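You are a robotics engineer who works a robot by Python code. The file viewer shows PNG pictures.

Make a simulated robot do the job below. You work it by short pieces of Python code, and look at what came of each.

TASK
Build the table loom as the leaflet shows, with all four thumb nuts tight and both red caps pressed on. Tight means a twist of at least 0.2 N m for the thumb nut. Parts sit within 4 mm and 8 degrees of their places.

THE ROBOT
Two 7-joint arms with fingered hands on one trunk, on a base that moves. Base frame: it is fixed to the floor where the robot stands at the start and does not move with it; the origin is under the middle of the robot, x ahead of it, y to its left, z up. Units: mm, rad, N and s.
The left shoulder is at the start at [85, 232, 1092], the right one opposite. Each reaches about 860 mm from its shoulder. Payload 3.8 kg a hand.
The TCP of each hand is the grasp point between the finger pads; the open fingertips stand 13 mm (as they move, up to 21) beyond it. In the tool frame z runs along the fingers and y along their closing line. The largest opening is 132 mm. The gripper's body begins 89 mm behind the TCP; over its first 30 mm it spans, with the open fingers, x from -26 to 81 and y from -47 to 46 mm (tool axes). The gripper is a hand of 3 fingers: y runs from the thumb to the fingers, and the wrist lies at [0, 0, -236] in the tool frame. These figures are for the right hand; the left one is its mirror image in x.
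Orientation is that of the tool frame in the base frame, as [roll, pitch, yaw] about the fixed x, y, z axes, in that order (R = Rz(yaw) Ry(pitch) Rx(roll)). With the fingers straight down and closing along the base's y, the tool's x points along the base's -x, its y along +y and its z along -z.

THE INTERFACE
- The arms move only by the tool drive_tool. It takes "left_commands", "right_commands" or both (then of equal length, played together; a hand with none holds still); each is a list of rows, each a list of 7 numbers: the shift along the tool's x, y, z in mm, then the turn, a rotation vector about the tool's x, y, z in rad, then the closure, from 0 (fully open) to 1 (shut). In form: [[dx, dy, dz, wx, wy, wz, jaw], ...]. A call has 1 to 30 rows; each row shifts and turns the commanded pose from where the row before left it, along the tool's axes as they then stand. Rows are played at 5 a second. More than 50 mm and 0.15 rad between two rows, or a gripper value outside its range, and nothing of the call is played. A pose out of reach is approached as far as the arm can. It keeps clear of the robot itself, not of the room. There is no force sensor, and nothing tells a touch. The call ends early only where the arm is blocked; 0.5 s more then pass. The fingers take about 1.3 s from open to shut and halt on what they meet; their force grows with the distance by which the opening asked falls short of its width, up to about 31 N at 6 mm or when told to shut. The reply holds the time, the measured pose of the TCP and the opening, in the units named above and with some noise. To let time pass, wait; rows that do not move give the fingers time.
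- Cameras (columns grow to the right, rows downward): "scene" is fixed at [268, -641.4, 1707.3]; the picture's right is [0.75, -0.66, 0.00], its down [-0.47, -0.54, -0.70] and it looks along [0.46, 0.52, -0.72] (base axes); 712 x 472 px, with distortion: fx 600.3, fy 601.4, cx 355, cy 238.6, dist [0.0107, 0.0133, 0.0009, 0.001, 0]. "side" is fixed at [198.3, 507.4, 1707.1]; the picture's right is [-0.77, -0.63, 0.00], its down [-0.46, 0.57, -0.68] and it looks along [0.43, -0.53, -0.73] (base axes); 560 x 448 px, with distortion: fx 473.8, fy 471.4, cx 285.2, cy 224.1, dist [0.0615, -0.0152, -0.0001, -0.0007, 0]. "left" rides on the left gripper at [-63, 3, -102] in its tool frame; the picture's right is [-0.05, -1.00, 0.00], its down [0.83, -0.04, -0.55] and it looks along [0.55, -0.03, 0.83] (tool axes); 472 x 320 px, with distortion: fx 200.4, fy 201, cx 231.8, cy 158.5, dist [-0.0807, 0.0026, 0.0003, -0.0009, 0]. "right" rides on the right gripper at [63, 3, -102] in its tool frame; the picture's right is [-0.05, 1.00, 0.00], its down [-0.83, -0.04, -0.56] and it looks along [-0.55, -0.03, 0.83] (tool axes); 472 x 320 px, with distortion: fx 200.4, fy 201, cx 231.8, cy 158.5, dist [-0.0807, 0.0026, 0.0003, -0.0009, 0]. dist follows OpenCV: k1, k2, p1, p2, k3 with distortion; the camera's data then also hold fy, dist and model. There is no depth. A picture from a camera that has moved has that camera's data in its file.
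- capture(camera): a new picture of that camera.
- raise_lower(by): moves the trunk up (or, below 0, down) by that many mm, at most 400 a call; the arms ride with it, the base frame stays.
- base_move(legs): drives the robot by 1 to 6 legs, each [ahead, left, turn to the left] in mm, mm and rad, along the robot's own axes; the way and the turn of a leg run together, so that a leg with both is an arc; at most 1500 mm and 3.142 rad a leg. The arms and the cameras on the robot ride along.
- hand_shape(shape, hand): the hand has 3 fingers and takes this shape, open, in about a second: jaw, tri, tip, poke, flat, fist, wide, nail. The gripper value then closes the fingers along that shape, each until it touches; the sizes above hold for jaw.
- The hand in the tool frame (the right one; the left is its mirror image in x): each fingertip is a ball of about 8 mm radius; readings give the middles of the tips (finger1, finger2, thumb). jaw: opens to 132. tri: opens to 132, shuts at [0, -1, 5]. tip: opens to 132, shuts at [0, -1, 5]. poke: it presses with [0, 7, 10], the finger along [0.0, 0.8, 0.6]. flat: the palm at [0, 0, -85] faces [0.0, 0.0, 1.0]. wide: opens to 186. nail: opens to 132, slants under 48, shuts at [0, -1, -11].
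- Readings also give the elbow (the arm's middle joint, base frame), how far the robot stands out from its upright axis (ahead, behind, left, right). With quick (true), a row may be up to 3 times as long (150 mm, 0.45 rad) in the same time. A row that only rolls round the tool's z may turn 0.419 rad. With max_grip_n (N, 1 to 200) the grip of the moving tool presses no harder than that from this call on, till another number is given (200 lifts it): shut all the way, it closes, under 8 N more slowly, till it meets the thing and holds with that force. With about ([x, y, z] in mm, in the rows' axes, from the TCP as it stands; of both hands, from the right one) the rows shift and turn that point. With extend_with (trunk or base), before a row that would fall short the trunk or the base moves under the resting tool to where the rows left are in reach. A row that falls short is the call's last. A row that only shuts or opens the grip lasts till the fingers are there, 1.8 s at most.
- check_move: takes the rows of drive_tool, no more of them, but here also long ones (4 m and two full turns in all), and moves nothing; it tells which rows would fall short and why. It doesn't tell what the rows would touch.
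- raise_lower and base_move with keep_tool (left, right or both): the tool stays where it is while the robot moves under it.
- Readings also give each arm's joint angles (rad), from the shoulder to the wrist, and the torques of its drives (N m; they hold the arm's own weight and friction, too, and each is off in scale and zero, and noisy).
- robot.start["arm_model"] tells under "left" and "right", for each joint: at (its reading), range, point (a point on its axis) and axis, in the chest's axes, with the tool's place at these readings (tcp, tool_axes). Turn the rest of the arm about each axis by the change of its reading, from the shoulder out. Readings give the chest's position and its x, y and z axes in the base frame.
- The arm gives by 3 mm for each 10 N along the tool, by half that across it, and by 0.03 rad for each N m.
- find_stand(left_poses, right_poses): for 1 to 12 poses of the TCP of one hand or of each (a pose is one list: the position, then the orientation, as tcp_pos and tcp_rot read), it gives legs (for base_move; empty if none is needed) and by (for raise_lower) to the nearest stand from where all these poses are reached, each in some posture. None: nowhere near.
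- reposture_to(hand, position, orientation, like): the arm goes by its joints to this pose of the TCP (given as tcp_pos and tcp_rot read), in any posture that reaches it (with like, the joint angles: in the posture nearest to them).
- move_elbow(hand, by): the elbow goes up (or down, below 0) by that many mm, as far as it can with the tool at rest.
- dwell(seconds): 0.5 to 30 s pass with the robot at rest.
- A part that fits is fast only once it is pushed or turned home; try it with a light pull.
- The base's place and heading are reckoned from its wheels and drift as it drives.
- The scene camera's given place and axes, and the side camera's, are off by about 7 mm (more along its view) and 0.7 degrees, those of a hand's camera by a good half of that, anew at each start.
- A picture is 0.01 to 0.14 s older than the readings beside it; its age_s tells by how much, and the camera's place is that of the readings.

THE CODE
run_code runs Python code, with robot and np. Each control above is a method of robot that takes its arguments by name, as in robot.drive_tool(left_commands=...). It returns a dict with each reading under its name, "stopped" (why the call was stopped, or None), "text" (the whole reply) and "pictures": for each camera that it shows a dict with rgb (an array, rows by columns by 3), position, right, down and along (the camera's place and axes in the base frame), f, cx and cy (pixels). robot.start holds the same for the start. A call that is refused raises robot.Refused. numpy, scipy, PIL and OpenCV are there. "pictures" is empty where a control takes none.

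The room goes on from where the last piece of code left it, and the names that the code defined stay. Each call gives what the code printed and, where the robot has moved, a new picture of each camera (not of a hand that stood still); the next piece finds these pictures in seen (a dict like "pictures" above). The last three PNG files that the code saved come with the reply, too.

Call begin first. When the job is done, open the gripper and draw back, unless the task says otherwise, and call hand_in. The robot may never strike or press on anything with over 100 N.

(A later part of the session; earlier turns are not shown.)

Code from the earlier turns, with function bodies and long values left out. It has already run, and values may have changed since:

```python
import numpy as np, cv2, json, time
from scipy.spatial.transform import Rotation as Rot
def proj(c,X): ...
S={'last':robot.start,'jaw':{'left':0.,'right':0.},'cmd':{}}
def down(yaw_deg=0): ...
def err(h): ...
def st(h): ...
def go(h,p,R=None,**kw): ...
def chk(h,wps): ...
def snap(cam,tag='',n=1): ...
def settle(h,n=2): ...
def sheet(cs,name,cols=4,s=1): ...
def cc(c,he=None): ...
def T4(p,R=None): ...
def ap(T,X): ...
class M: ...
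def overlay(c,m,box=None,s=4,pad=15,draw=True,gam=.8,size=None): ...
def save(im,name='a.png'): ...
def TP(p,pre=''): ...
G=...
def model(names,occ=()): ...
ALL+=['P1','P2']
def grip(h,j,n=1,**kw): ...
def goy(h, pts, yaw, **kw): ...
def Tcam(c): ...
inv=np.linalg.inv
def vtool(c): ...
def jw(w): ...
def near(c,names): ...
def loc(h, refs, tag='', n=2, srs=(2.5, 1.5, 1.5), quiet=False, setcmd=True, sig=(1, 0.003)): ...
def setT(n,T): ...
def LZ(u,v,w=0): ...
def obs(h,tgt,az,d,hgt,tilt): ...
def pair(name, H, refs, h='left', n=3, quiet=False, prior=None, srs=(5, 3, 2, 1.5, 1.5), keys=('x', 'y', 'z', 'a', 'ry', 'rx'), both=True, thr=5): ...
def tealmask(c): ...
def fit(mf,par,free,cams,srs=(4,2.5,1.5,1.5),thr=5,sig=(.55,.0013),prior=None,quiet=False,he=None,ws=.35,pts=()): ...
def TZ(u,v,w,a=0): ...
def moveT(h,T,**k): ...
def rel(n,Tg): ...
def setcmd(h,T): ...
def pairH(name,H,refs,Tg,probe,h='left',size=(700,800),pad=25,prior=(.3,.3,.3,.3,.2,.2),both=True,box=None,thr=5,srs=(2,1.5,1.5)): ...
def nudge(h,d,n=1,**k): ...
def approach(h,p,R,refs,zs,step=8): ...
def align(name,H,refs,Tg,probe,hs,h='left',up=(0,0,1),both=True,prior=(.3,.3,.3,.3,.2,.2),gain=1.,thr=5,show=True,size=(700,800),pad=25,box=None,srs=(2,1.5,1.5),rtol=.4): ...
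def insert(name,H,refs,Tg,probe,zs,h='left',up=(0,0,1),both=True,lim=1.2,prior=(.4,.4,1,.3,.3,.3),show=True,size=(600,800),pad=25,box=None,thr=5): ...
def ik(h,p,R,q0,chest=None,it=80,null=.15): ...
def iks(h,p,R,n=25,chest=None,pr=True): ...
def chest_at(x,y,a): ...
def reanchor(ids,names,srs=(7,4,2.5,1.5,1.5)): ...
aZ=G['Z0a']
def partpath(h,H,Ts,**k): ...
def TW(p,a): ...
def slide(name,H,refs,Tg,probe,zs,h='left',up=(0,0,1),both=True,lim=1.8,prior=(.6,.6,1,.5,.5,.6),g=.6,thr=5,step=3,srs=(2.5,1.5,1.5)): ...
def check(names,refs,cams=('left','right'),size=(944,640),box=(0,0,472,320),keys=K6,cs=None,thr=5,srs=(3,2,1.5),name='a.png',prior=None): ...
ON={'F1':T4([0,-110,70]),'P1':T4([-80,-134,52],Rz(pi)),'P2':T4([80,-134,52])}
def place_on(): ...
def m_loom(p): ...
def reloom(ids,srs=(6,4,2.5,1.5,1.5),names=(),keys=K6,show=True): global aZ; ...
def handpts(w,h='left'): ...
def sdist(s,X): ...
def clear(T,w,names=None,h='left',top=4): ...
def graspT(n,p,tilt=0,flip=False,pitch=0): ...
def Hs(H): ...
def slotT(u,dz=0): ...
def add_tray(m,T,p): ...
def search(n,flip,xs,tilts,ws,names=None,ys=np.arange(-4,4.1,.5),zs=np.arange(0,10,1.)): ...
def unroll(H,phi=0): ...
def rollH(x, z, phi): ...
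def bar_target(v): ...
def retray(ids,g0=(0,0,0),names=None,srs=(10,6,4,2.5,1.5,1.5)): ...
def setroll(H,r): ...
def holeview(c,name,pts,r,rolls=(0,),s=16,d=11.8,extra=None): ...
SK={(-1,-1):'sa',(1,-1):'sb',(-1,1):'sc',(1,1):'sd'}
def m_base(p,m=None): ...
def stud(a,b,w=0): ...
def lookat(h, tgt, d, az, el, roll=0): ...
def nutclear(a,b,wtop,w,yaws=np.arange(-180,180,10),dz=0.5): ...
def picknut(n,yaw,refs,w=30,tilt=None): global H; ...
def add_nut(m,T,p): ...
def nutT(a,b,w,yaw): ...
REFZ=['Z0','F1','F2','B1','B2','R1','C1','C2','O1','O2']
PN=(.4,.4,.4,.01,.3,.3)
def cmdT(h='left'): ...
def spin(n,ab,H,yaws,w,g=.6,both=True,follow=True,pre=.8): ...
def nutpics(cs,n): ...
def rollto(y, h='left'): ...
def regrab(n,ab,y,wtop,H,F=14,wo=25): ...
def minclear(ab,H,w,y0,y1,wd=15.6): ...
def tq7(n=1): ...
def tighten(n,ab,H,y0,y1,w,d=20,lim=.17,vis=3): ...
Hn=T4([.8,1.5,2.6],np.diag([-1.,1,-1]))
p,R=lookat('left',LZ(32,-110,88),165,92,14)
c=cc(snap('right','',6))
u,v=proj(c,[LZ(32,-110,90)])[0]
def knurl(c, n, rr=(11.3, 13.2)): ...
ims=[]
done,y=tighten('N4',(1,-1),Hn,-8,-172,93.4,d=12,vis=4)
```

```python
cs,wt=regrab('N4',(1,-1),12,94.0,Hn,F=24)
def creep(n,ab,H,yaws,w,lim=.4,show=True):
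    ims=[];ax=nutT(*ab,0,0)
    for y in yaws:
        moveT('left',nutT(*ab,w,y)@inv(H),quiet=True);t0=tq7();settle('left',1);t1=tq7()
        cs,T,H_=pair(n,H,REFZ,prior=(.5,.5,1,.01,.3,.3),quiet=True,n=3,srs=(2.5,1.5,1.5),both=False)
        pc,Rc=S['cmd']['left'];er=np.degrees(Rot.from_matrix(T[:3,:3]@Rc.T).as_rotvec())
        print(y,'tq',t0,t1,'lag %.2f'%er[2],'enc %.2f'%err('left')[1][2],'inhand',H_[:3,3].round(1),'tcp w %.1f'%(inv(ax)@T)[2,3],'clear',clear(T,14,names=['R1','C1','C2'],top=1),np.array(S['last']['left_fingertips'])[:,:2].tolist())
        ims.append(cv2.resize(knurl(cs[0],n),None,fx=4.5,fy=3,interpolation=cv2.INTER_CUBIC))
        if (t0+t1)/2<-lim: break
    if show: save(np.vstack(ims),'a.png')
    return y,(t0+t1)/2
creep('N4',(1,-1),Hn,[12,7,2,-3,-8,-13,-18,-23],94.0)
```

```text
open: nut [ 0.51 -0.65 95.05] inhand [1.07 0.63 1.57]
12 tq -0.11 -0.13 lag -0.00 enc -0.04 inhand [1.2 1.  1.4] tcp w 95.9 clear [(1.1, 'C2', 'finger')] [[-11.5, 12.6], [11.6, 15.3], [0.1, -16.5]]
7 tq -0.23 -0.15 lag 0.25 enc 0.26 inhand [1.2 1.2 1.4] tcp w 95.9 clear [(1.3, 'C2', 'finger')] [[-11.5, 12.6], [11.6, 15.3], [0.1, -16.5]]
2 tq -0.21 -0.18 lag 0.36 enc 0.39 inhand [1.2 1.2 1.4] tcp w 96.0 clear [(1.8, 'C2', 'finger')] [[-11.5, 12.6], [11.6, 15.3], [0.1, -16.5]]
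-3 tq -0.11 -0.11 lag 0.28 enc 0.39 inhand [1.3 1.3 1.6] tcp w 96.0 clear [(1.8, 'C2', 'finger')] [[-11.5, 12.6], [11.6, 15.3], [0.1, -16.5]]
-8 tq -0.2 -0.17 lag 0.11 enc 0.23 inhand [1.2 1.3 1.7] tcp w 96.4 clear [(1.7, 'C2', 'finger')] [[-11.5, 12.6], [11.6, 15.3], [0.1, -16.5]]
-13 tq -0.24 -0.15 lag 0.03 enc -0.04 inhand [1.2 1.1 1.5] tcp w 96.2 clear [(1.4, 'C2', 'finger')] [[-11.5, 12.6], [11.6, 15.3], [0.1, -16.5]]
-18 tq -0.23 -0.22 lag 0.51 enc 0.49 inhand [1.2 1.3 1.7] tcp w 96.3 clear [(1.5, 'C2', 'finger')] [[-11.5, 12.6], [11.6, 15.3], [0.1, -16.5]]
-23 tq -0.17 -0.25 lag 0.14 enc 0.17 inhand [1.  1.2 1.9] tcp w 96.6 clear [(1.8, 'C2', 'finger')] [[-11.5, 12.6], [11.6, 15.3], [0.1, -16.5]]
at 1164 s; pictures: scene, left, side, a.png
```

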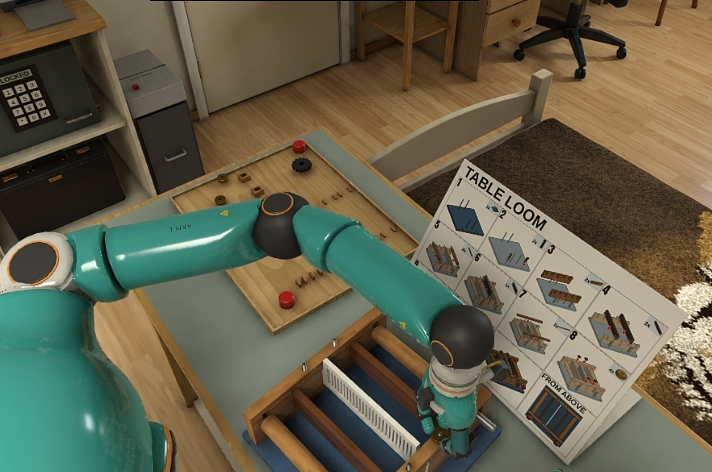

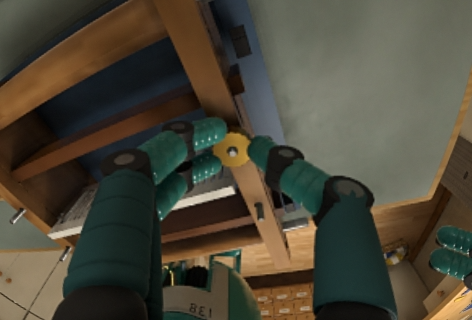

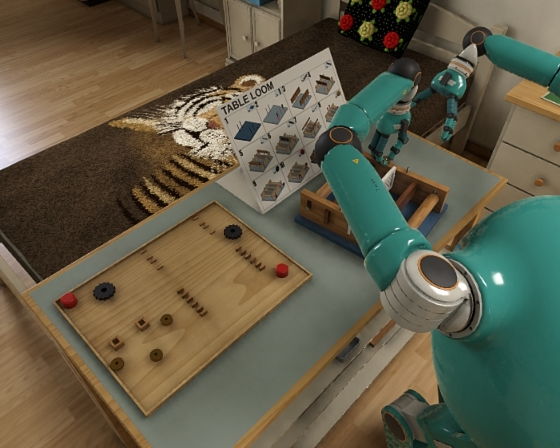

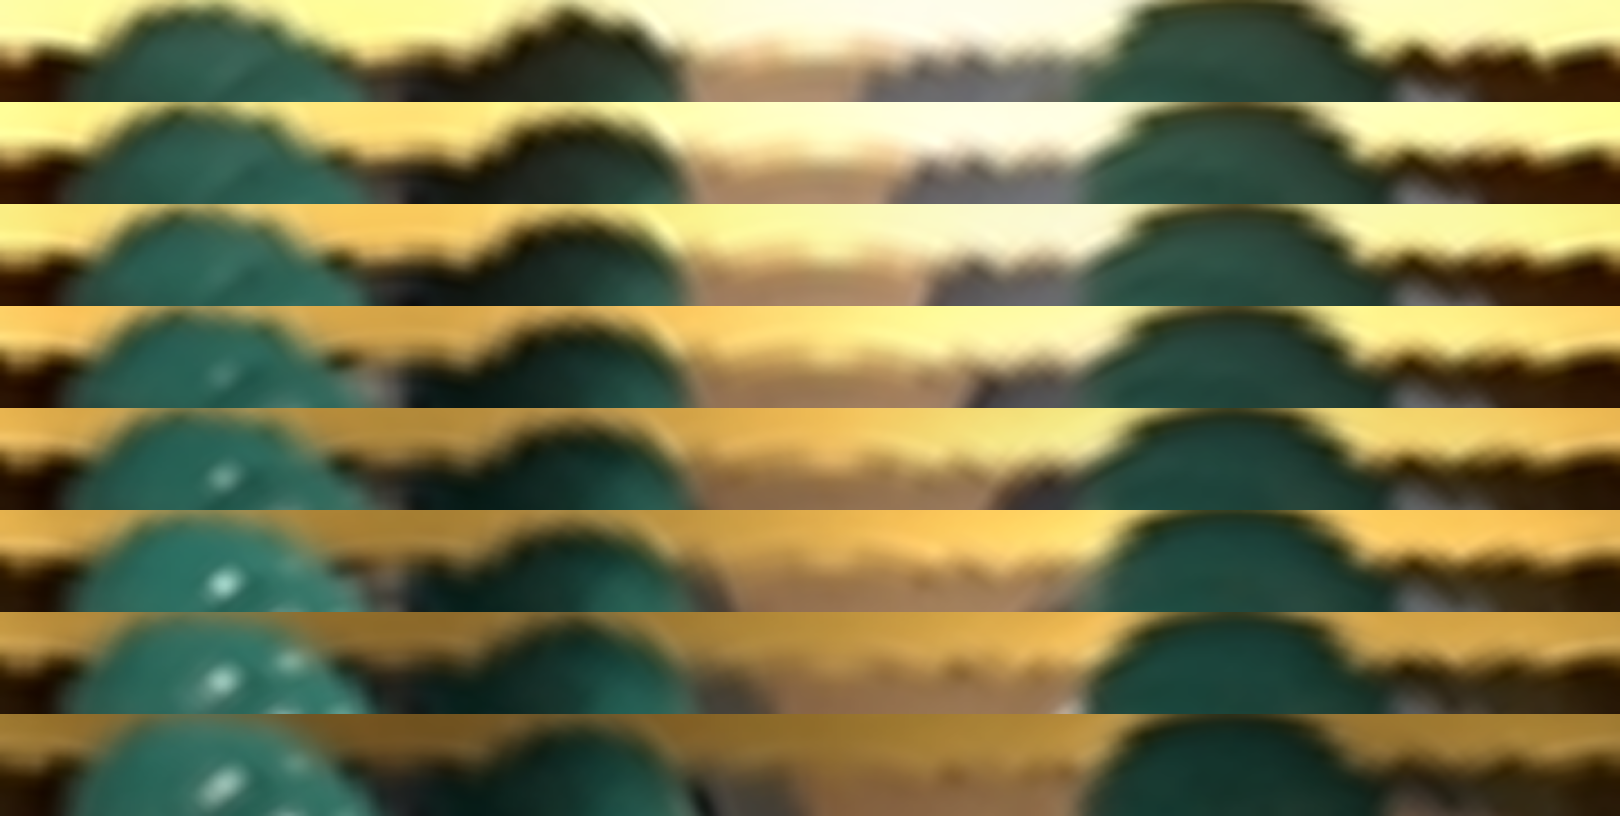

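```python
creep('N4',(1,-1),Hn,[-33,-43,-53,-63,-73,-83,-93],93.9,lim=.42)
```

```text
-33 tq -0.28 -0.2 lag 0.38 enc 0.31 inhand [1.2 1.5 1.9] tcp w 96.5 clear [(1.5, 'C2', 'finger')] [[-11.5, 12.6], [11.6, 15.3], [0.1, -16.5]]
-43 tq -0.35 -0.21 lag 0.38 enc 0.28 inhand [1.1 1.6 1.6] tcp w 96.4 clear [(1.5, 'C2', 'finger')] [[-11.5, 12.6], [12.0, 15.5], [0.1, -16.5]]
-53 tq -0.21 -0.2 lag 0.41 enc 0.37 inhand [1.1 1.2 1.7] tcp w 96.2 clear [(1.4, 'C2', 'finger')] [[-11.8, 11.9], [11.8, 16.0], [0.1, -16.5]]
-63 tq -0.28 -0.27 lag 0.32 enc 0.29 inhand [0.5 1.7 3.2] tcp w 96.4 clear [(1.6, 'C2', 'finger')] [[-12.4, 9.0], [11.8, 16.0], [-0.2, -15.4]]
-73 tq -0.3 -0.29 lag 0.29 enc 0.38 inhand [0.5 1.4 3.1] tcp w 96.3 clear [(1.3, 'C2', 'thumb')] [[-12.4, 9.0], [11.8, 16.0], [-0.2, -15.4]]
-83 tq -0.33 -0.28 lag 0.33 enc 0.29 inhand [0.6 1.6 3.1] tcp w 96.3 clear [(1.3, 'C2', 'finger')] [[-12.0, 9.1], [11.4, 16.9], [-0.2, -15.4]]
-93 tq -0.35 -0.33 lag 0.50 enc 0.50 inhand [0.9 1.4 2.4] tcp w 96.3 clear [(1.3, 'C2', 'finger')] [[-12.0, 9.1], [11.4, 16.9], [-0.2, -15.4]]
at 1172 s; pictures: scene, left, side, a.png
```

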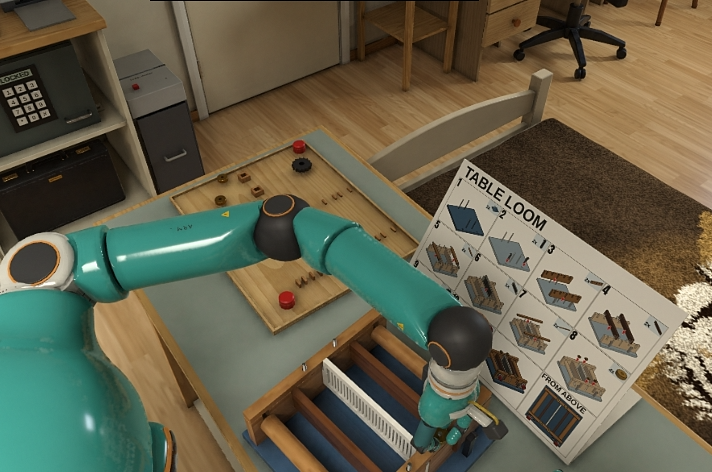

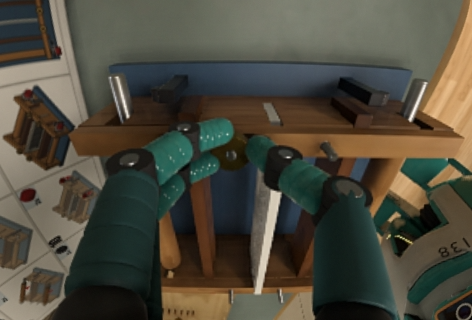

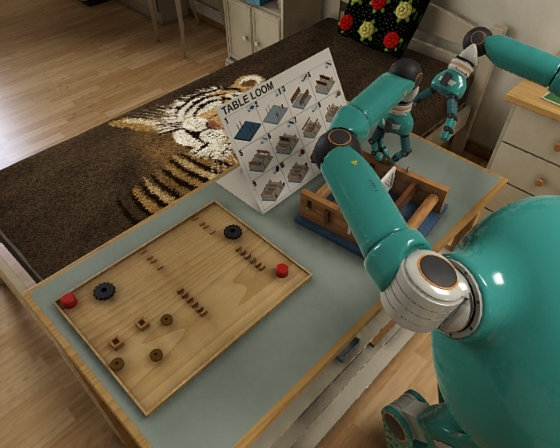

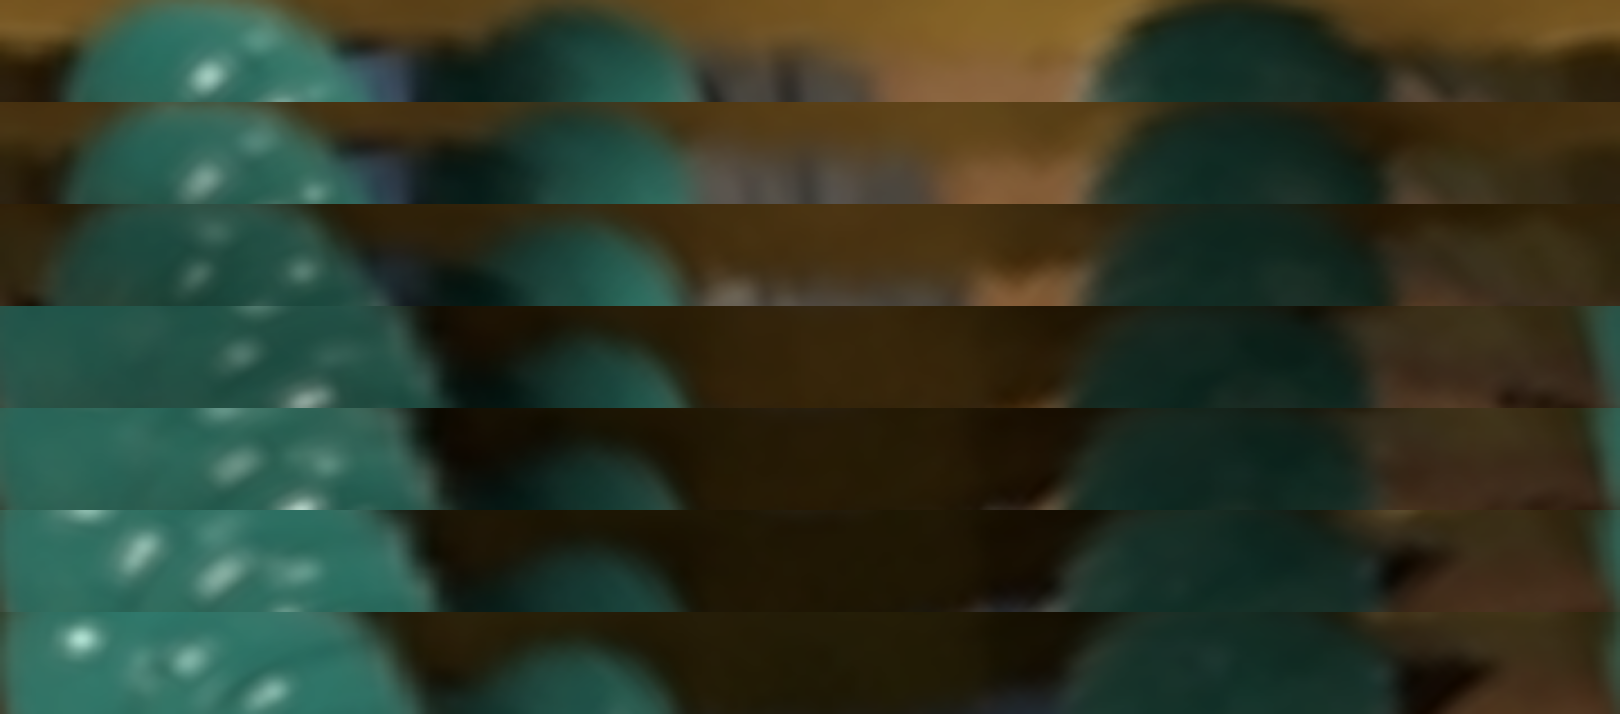

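```python
grip('left',jw(25),1);nudge('left',[0,0,30],3);settle('left',1)
ids=[snap('left','',2)['id'],snap('right','',2)['id']]
rollto(20);settle('left',1);ids.append(snap('left','',2)['id'])
b=[]
for y in(15,10,5,0,-5,-10,-15,-20): rollto(y);b.append(tq7());settle('left',1);b.append(tq7())
print('free air',b,np.mean(b))
z0=np.array([G['Z0x'],G['Z0y'],G['Z0a']])
cs=reloom(ids,srs=(4,3,2,1.5),show=True);print(np.array([G['Z0x'],G['Z0y'],G['Z0a']])-z0)
```

```text
free air [-0.03, -0.01, 0.0, -0.01, -0.1, -0.01, -0.09, 0.0, -0.1, 0.0, -0.09, 0.06, -0.1, 0.0, -0.08, -0.01] -0.035625000000000004
Z0x=577.66(0.36) Z0y=-318.21(0.33) Z0a=2.38(0.05) | med 0.39 [937, 837, 511]
[-0.13 -0.13 -0.08]
at 1183 s; pictures: scene, left, side, a.png
```

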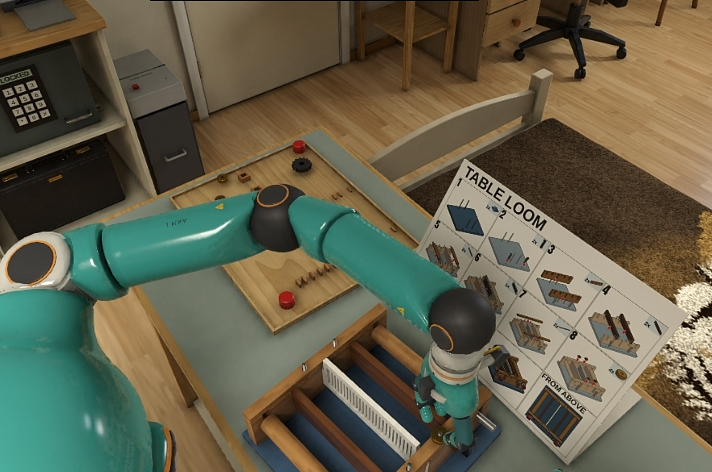

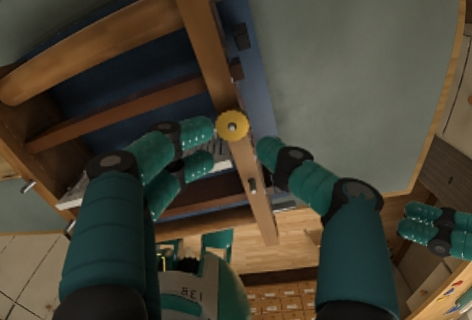

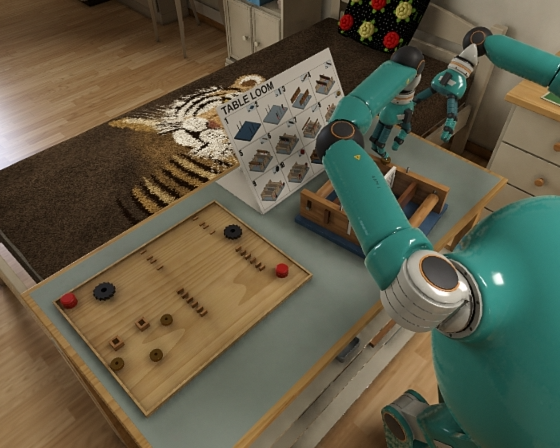

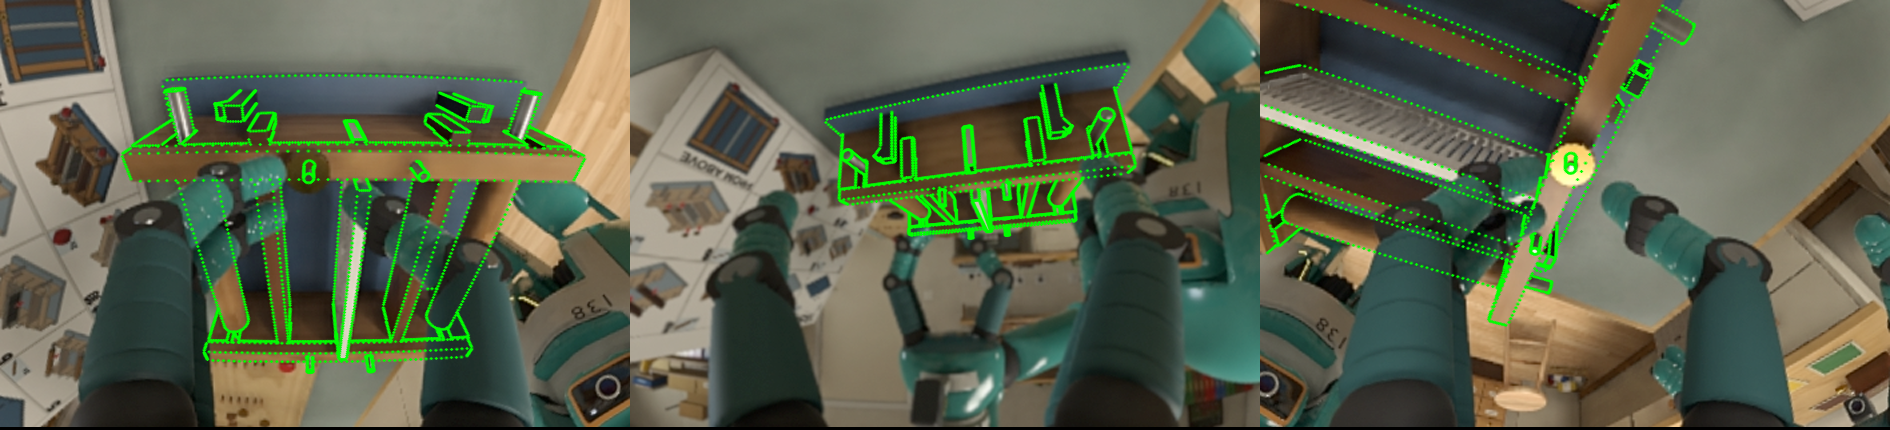

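```python
def creep(n,ab,H,yaws,w,lim=.36,show=True):
    ims=[];ax=nutT(*ab,0,0)
    for y in yaws:
        moveT('left',nutT(*ab,w,y)@inv(H),quiet=True);t0=tq7();settle('left',1);t1=tq7(2)
        cs,T,H_=pair(n,H,REFZ,prior=(.5,.5,1,.01,.3,.3),quiet=True,n=3,srs=(2.5,1.5,1.5),both=False)
        pc,Rc=S['cmd']['left'];er=np.degrees(Rot.from_matrix(T[:3,:3]@Rc.T).as_rotvec())
        print(y,'tq',t0,'%.2f'%t1,'lag %.2f'%er[2],'inhand',H_[:3,3].round(1),'tcp w %.1f'%(inv(ax)@T)[2,3],'clear',clear(T,14,names=['R1','C1','C2'],top=1),np.array(S['last']['left_fingertips'])[:,1].tolist())
        ims.append(cv2.resize(knurl(cs[0],n),None,fx=4.5,fy=3,interpolation=cv2.INTER_CUBIC))
        if t1<-lim: break
    if show: save(np.vstack(ims),'a.png')
    return y,t1
nudge('left',[0,0,-21],3)
Hn=T4([.2,1.5,2.6],np.diag([-1.,1,-1]))
cs,wt=regrab('N4',(1,-1),12,94.0,Hn,F=31)
creep('N4',(1,-1),Hn,[12,7,2,-3,-8,-13,-18],94.0)
```

```text
open: nut [ 0.42 -0.63 94.83] inhand [0.02 0.58 1.44]
12 tq -0.12 -0.14 lag 0.03 inhand [0.2 0.9 1.9] tcp w 95.7 clear [(0.8, 'C2', 'finger')] [13.9, 14.1, -17.0]
7 tq -0.2 -0.12 lag 0.22 inhand [0.  0.9 2.5] tcp w 95.8 clear [(1.2, 'C2', 'finger')] [14.6, 12.7, -17.0]
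2 tq -0.1 -0.09 lag 0.18 inhand [-0.7  0.4  3.3] tcp w 96.0 clear [(2.0, 'C2', 'finger')] [14.6, 11.6, -17.0]
-3 tq -0.18 -0.08 lag -0.06 inhand [-0.6  0.3  3.4] tcp w 95.9 clear [(2.1, 'C2', 'finger')] [14.6, 11.6, -17.0]
-8 tq -0.16 -0.11 lag 0.02 inhand [-0.3  0.5  3.1] tcp w 96.1 clear [(1.8, 'C2', 'finger')] [14.6, 10.6, -16.2]
-13 tq -0.25 -0.16 lag 0.24 inhand [-0.4  0.9  3.2] tcp w 96.2 clear [(1.5, 'C2', 'finger')] [14.6, 10.6, -16.2]
-18 tq -0.28 -0.22 lag 0.24 inhand [-0.4  1.   3.6] tcp w 96.2 clear [(1.3, 'C2', 'finger')] [14.6, 10.6, -16.2]
at 1200 s; pictures: scene, left, side, a.png
```

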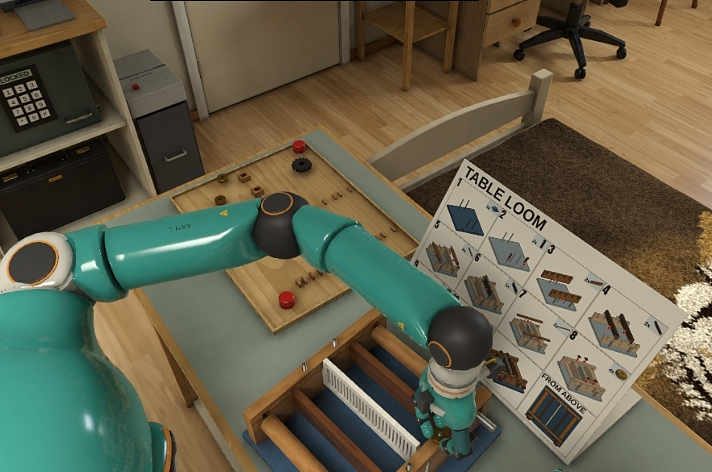

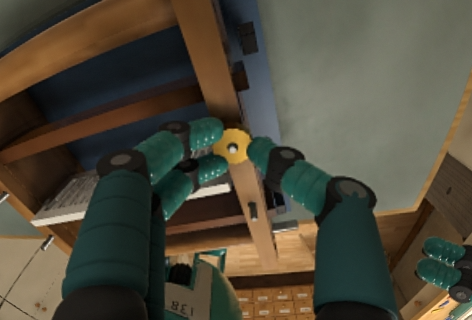

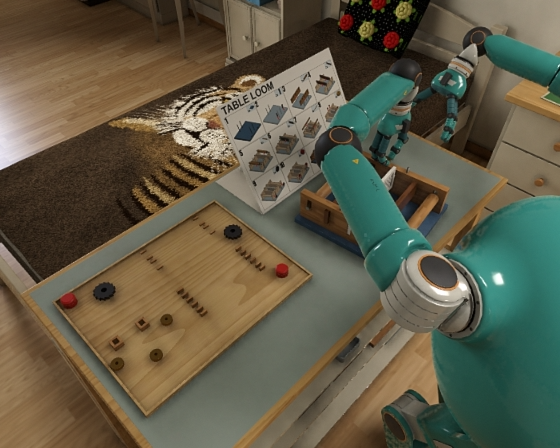

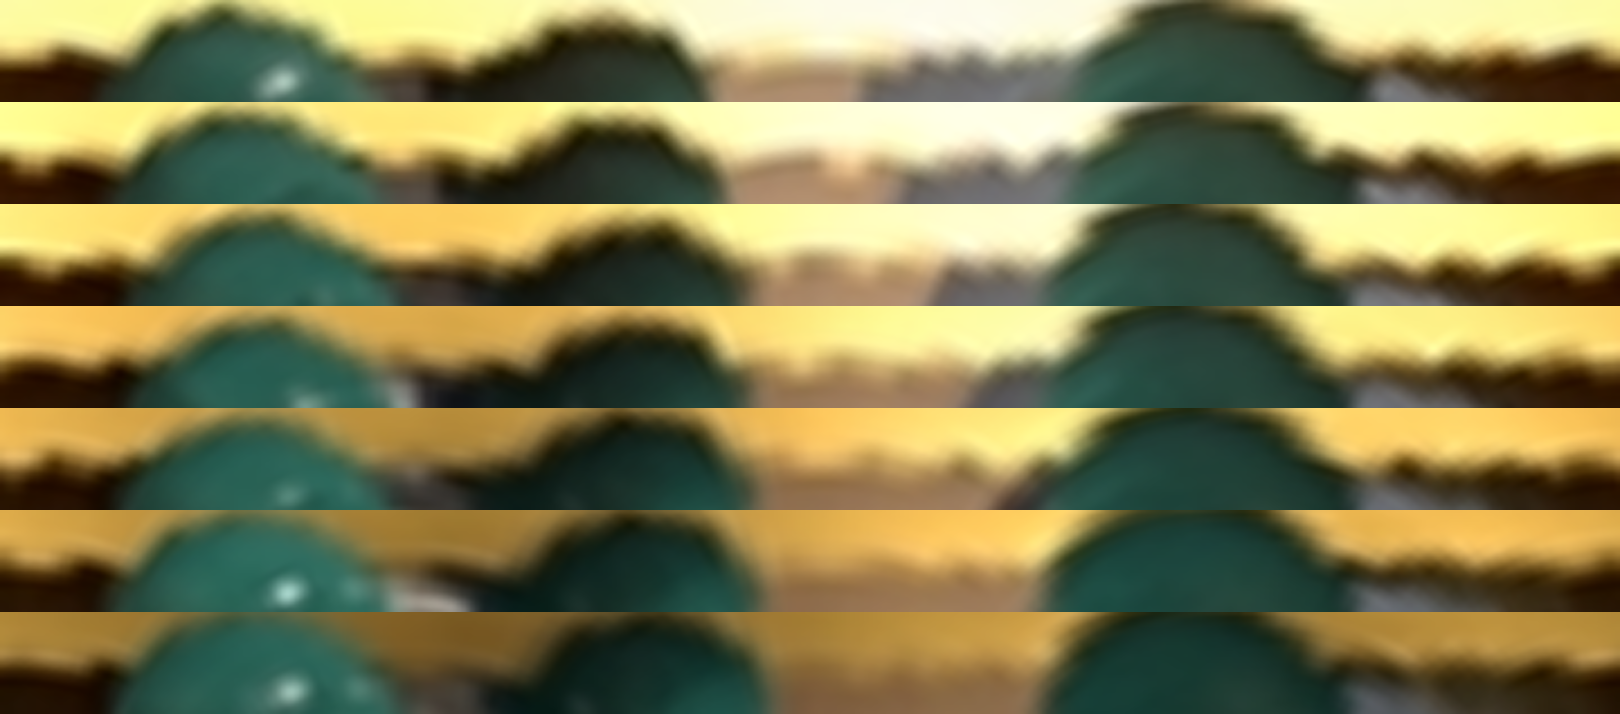

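```python
creep('N4',(1,-1),Hn,[-23,-28,-33,-38,-44,-50,-57,-64,-72,-80],94.2)
```

```text
-23 tq -0.35 -0.35 lag 0.71 inhand [-0.5  1.6  3.6] tcp w 96.4 clear [(1.6, 'C2', 'finger')] [14.6, 10.2, -16.2]
-28 tq -0.34 -0.33 lag 0.66 inhand [-0.5  1.2  3.9] tcp w 96.3 clear [(1.4, 'C2', 'finger')] [15.1, 10.2, -16.2]
-33 tq -0.42 -0.36 lag 0.73 inhand [-0.5  1.4  3.9] tcp w 96.3 clear [(1.4, 'C2', 'finger')] [15.1, 10.2, -16.2]
at 1203 s; pictures: scene, left, side, a.png
```

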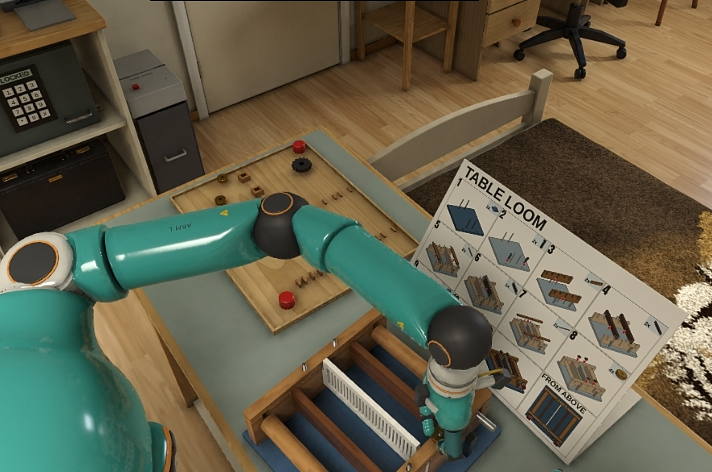

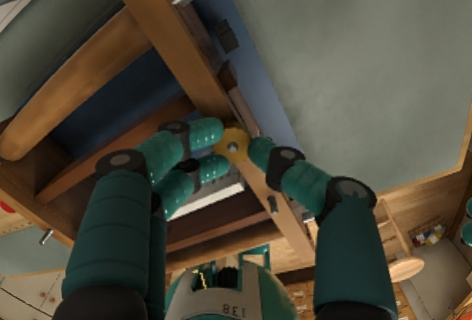

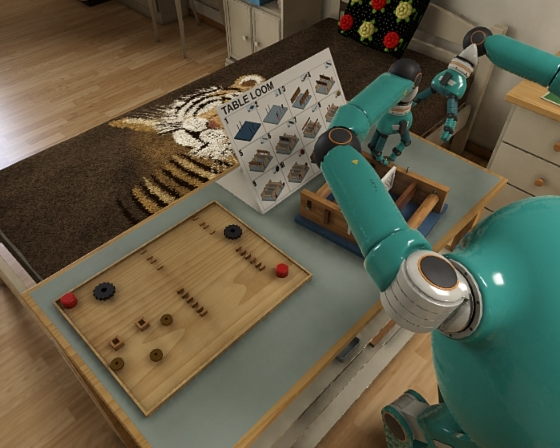

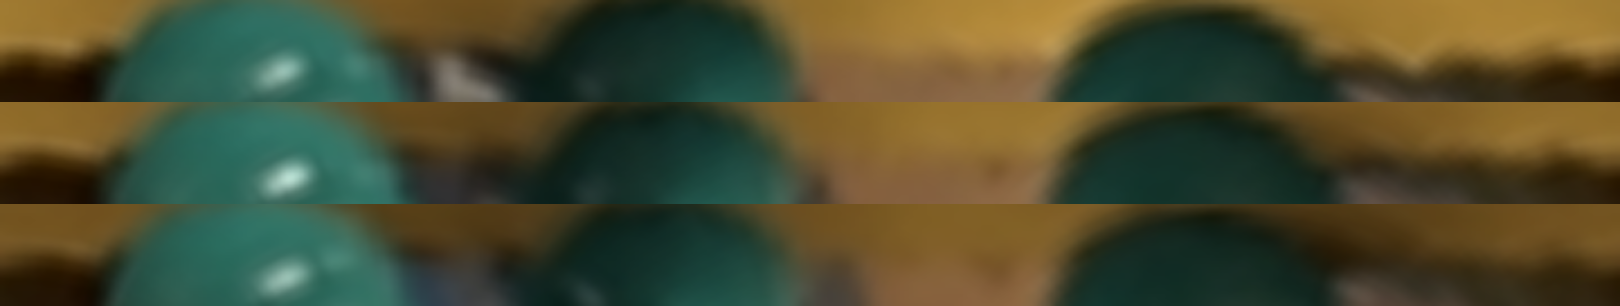

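```python
def nutdone(n,ab):
    grip('left',jw(25),1,max_grip_n=12);nudge('left',[0,0,40],3)
    setT(n,nutT(*ab,94.4,0));ON[n]=inv(TP(G,'Z0'))@TP(G,n)
    if n not in ALL: ALL.append(n)
nutdone('N4',(1,-1))
go('right',*obs('right',LZ(-32,-110,100),80,145,35,42))
goy('left',[[620,-300,975],[690,-80,975],[740,200,920]],60)
H=picknut('N3',60,['T0','N2','N1','W2','K2'],w=27)
```

```text
right pos [ 528.  -572.3  954.8] err [ 2.91 -0.06  0.8 ] [-0.12 -0.    0.11] w 132.0 q [ 1.53  1.51 -0.93  1.57  2.36 -1.45 -2.89] t 1206.2
left pos [741.6 200.8 920.6] err [1.6 0.8 0.6] [ 0.    0.24 -0.03] w 25.8 q [ 1.71  1.95 -1.32  1.63 -1.28  1.49 -0.08] t 1210.9
[(0.8, 'floor', ''), (2.4, 'N3', 'thumb'), (3.1, 'N3', 'finger'), (25.1, 'N2', 'finger')]
left pos [748.3 236.1 865.9] err [ 0.52  0.63 -0.17] [-0.09  0.29 -0.26] w 27.1 q [ 1.6   1.94 -1.4   1.55 -1.26  1.33 -0.19] t 1211.8
25 off [ 0.14 -0.76  1.19] [ 0.36 -0.34 -0.05]
13 off [-0.68  0.69  0.21] [ 0.01 -0.02 -0.08]
4 off [ 0.48 -0.41  0.91] [-0.01 -0.05  0.01]
left pos [748.4 235.1 821.2] err [ 0.62 -0.37  0.13] [-0.08  0.09 -0.21] w 27.1 q [ 1.52  1.9  -1.44  1.56 -1.26  1.21 -0.19] t 1216.1
 | med 0.27 [193]
vis [748.23 234.91 820.8 ] -cmd [ 0.45 -0.55 -0.26] [ 0.01 -0.04 -0.03] -meas [-0.07 -0.09 -0.3 ]
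[-0.26  1.96  1.14  0.03  0.02  0.03]
left pos [748.3 235.  821. ] err [ 0.52 -0.47 -0.07] [-0.08  0.09 -0.21] w 17.7 q [ 1.52  1.9  -1.44  1.56 -1.26  1.21 -0.18] t 1218.3
[[-11.5, 17.8, 4.8], [11.8, 15.3, 5.0], [0.0, -15.6, 3.5]]
N3x=746.13(0.20) N3y=237.23(0.29) N3z=843.44(0.51) N3a=59.99(0.01) N3ry=0.68(1.18) N3rx=-0.13(1.51) | med 0.3 [250]
[-0.69  2.56  0.63 -0.3   0.57  0.04]
at 1220 s; pictures: scene, right, left, side, a.png
```

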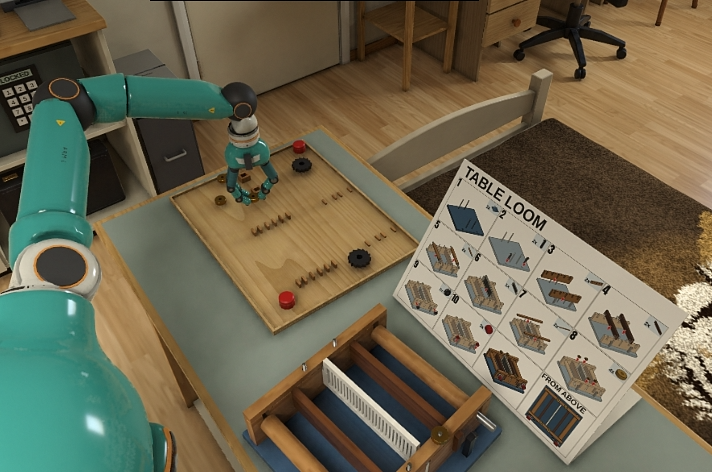

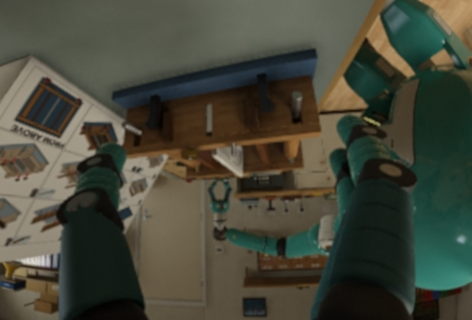

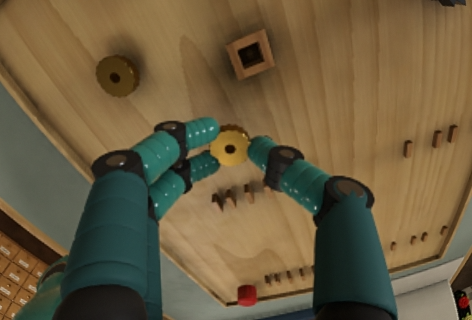

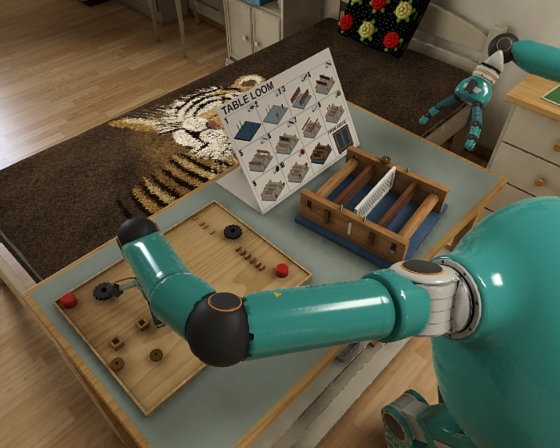

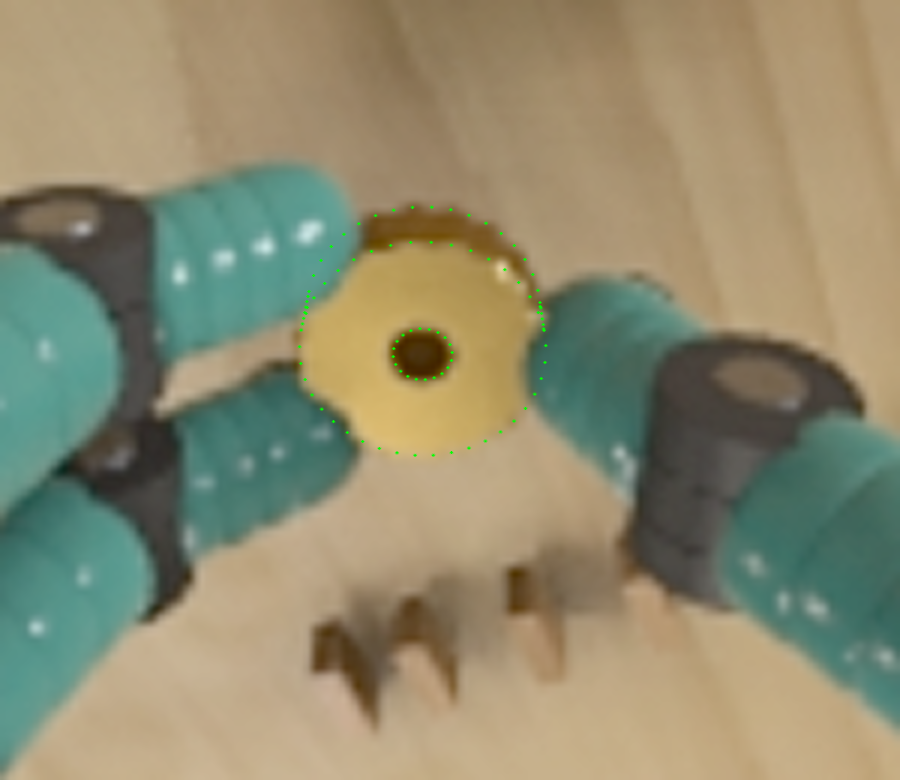

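```python
def putnut(n,ab,H,y,both=True):
    Hn=T4(H[:3,3],np.diag([-1.,1,-1]));Tg=nutT(*ab,0,y);probe=[[0,0,-12]]
    nudge('left',[0,0,60],2)
    pts=[[730,60,965],[690,-100,975]]+([[620,-300,975]] if ab[1]<0 else [])+[nutT(*ab,150,0)[:3,3]]
    goy('left',pts,y+aZ)
    moveT('left',T4([0,0,138])@Tg@inv(Hn),step=10,quiet=True);settle('left',1)
    cs,T,H2=pair(n,Hn,REFZ,prior=(.7,.7,.4,.01,.3,.3),both=both,quiet=True);print('in hand',H2[:3,3],'at',(inv(Tg)@TP(G,n))[:3,3])
    k=SK[ab]
    def mf(p):
        m=M();Tz=TP(G,'Z0');u,v=ab[0]*32+p[k+'u'],ab[1]*110+p[k+'v'];m.cyl(Tz,(u,v,82.3),(u,v,G['sh']),G['sr'],n=10,ends=(0,1),nc=16)
        m.s+=model([n])(G).s;return m
    c0={**cs[0],'sig':(.001,1e-6)}
    p,_=fit(mf,G,[k+'u',k+'v'],[c0],srs=(2,1.5,1.5),prior={k+'u':.7,k+'v':.7});print('stud was',G[k+'u'],G[k+'v'])
    im0=overlay(c0,mf(p),size=(600,600),gam=.6,pad=14)
    for q in 'uv': G[k+q]=(G[k+q]+p[k+q])/2
    Hn=T4(H2[:3,3],np.diag([-1.,1,-1]));setcmd('left',T);Tg=nutT(*ab,0,y)
    cs,T,H2=align(n,Hn,REFZ,Tg,probe,[124,118,113],prior=PN,show=False,both=both)
    cs,T,H_=slide(n,Hn,REFZ,Tg,probe,[110.5,108,105,102,99.5],lim=1.8,step=2.5,prior=(.4,.4,1,.01,.5,.5),g=.6,both=both)
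    e=(inv(Tg)@TP(G,n))[:3,3];print('nut',e,'in hand',H_[:3,3])
    u,v=proj(cs[0],[TP(G,n)[:3,3]])[0]
    sheet([im0,overlay(cs[0],model([n])(G),box=(int(u)-40,int(v)-40,int(u)+40,int(v)+40),size=(600,600),gam=.6,draw=False)],'a.png',2)
    return Hn,e[2]
REFZ=['Z0','F1','F2','B1','B2','R1','C1','C2','O1','O2']
Hn,wn=putnut('N3',(-1,-1),H,140);st('left')
```

```text
left pos [ 552.4 -430.2  973.5] err [ 2.2  -0.54  4.5 ] [-0.12  0.09 -0.08] w 17.5 q [ 2.31  0.41 -1.34  1.28 -1.29  1.64  2.65] t 1225.2
in hand [-0.69  1.97  0.62] at [ -1.34  -0.55 141.56]
sau=-0.22(0.23) sav=0.19(0.19) | med 0.34 [36]
stud was -0.07690745329309677 -0.2196579888811101
124 err [[-0.33, -0.59, -0.42]] rot [0.28 0.05 0.31]
118 err [[0.37, 0.04, -0.21]] rot [0.26 0.03 0.33]
113 err [[0.2, 0.07, 0.46]] rot [0.24 0.07 0.32]
110.5 err [[-0.7, 1.0, 0.0]] rot [0.2 0.1 0.3] slip [-0.   0.2 -0. ] tq [17.28, 5.72, 5.33] cam2 [ 502.9 -685.8  990.5]
108 err [[-0.1, -0.2, 1.2]] rot [0.2 0.1 0.3] slip [-0.   0.1 -0. ] tq [16.79, 5.01, 5.57] cam2 [ 502.9 -686.1  990.5]
105 err [[0.6, -0.6, 1.8]] rot [0.3 0.1 0.3] slip [-0.1  0.2 -0.2] tq [16.64, 6.24, 5.27] cam2 [ 503.  -686.   990.5]
102 err [[0.4, 0.1, 1.5]] rot [0.2 0.1 0.3] slip [-0.   0.  -0.1] tq [16.8, 5.25, 5.22] cam2 [ 503.1 -685.9  990.5]
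99.5 err [[0.4, 0.3, 1.2]] rot [0.2 0.1 0.2] slip [-0.   0.1 -0.2] tq [17.57, 5.22, 5.7] cam2 [ 503.  -685.9  990.3]
nut [  0.42   0.21 100.68] in hand [-0.73  2.04  0.45]
left pos [ 552.  -427.5  920.7] err [0.41 0.81 1.58] [-0.21  0.16  0.32] w 16.0 q [ 2.24  0.41 -1.39  1.34 -1.35  1.55  2.69] t 1234.9
at 1235 s; pictures: scene, left, side, a.png
```

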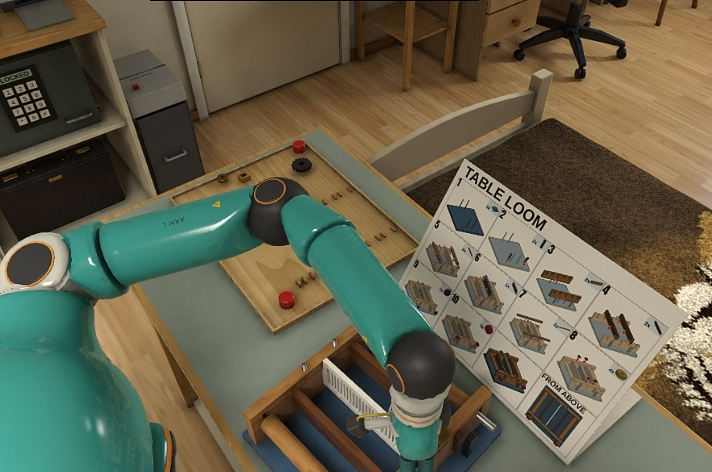

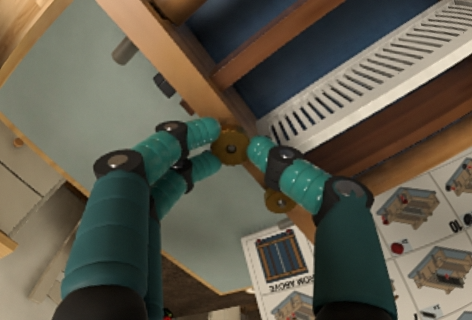

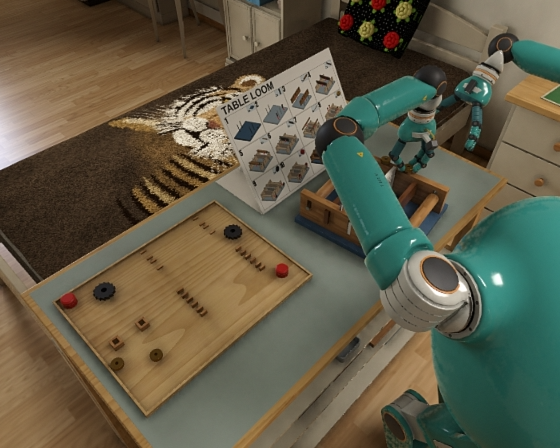

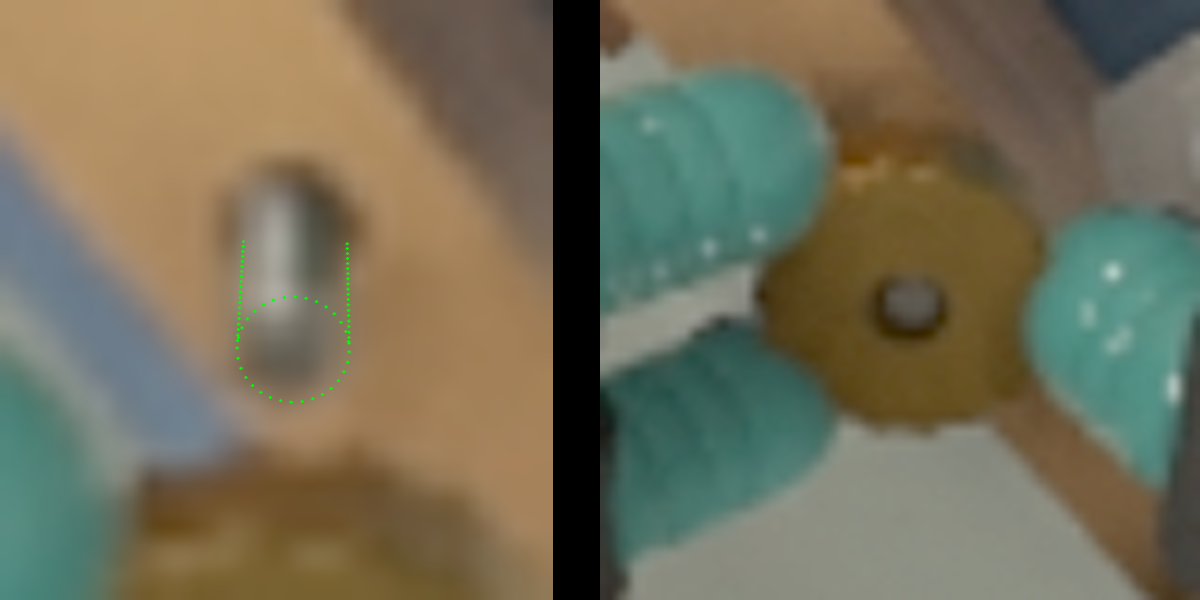

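```python
def stroke(n,ab,H,y0,y1,w,d=30,lim=.15,vis=2,both=True):
    ax=nutT(*ab,0,0);k=int(np.ceil(abs(y1-y0)/d));log=[];hs=[];ns=[];hit=False
    for i,y in enumerate(np.linspace(y0,y1,k+1)[1:]):
        moveT('left',nutT(*ab,w,y)@inv(H),quiet=True,astep=.149);settle('left',1);t=tq7();log.append(t)
        if t<-lim and tq7(2)<-lim: hit=True
        if hit or i%vis==vis-1:
            cs,T,H_=pair(n,H,REFZ,prior=(.5,.5,1,.01,.3,.3),quiet=True,n=2,srs=(2.5,1.5,1.5),both=both)
            pc,Rc=S['cmd']['left'];hs.append((inv(ax)@T)[2,3]);ns.append((inv(ax)@TP(G,n))[:3,3])
            S['cmd']['left']=(pc+.6*(ap(T,H[:3,3])-ap(cmdT(),H[:3,3]))*[1,1,0],Rc)
        if hit: break
    print('stroke %d..%d'%(y0,y),'tq',log,'tcp',np.round(hs,1),'nut',np.mean(ns,0).round(1),'q7',S['last']['left_joint angles'][6])
    return hit,y
cs,T,H_=slide('N3',Hn,REFZ,nutT(-1,-1,0,140),[[0,0,-12]],[97.5,96.3],lim=3,step=2.5,prior=(.4,.4,1,.01,.5,.5),g=.6)
hit,y=stroke('N3',(-1,-1),Hn,140,-165,96.5)
turned=305
Hs_=T4([.4,1.5,1.8],np.diag([-1.,1,-1]))
cs,wt=regrab('N3',(-1,-1),150,97.3,Hs_,F=18)
hit,y=stroke('N3',(-1,-1),Hs_,150,-165,97.0);turned+=315
nutpics(cs,'N3')
```

```text
97.5 err [[0.1, 0.2, 1.8]] rot [0.3 0.1 0.2] slip [-0.2 -0.   0. ] tq [16.11, 5.76, 5.19] cam2 [ 503.1 -685.9  990.4]
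96.3 err [[-0.0, 0.2, 3.0]] rot [0.3 0.1 0.2] slip [-0.2 -0.  -0.3] tq [15.65, 4.7, 4.38] cam2 [ 502.8 -685.9  990.5]
held up
stroke 140..-165 tq [-0.02, -0.08, -0.07, 0.05, -0.09, -0.04, -0.06, 0.03, -0.06, -0.06, -0.05] tcp [98.7 98.4 98.5 98.3 98.4] nut [-0.1 -0.2 97.9] q7 -2.611
open: nut [-0.14 -0.17 97.24] inhand [-0.08  1.71  1.63]
stroke 150..-165 tq [0.03, -0.02, -0.05, -0.02, -0.04, -0.05, -0.11, -0.06, -0.06, -0.01, -0.05] tcp [98.  97.8 98.2 97.8 97.9] nut [-0.1 -0.1 96.7] q7 -2.615
at 1277 s; pictures: scene, left, side, a.png
```

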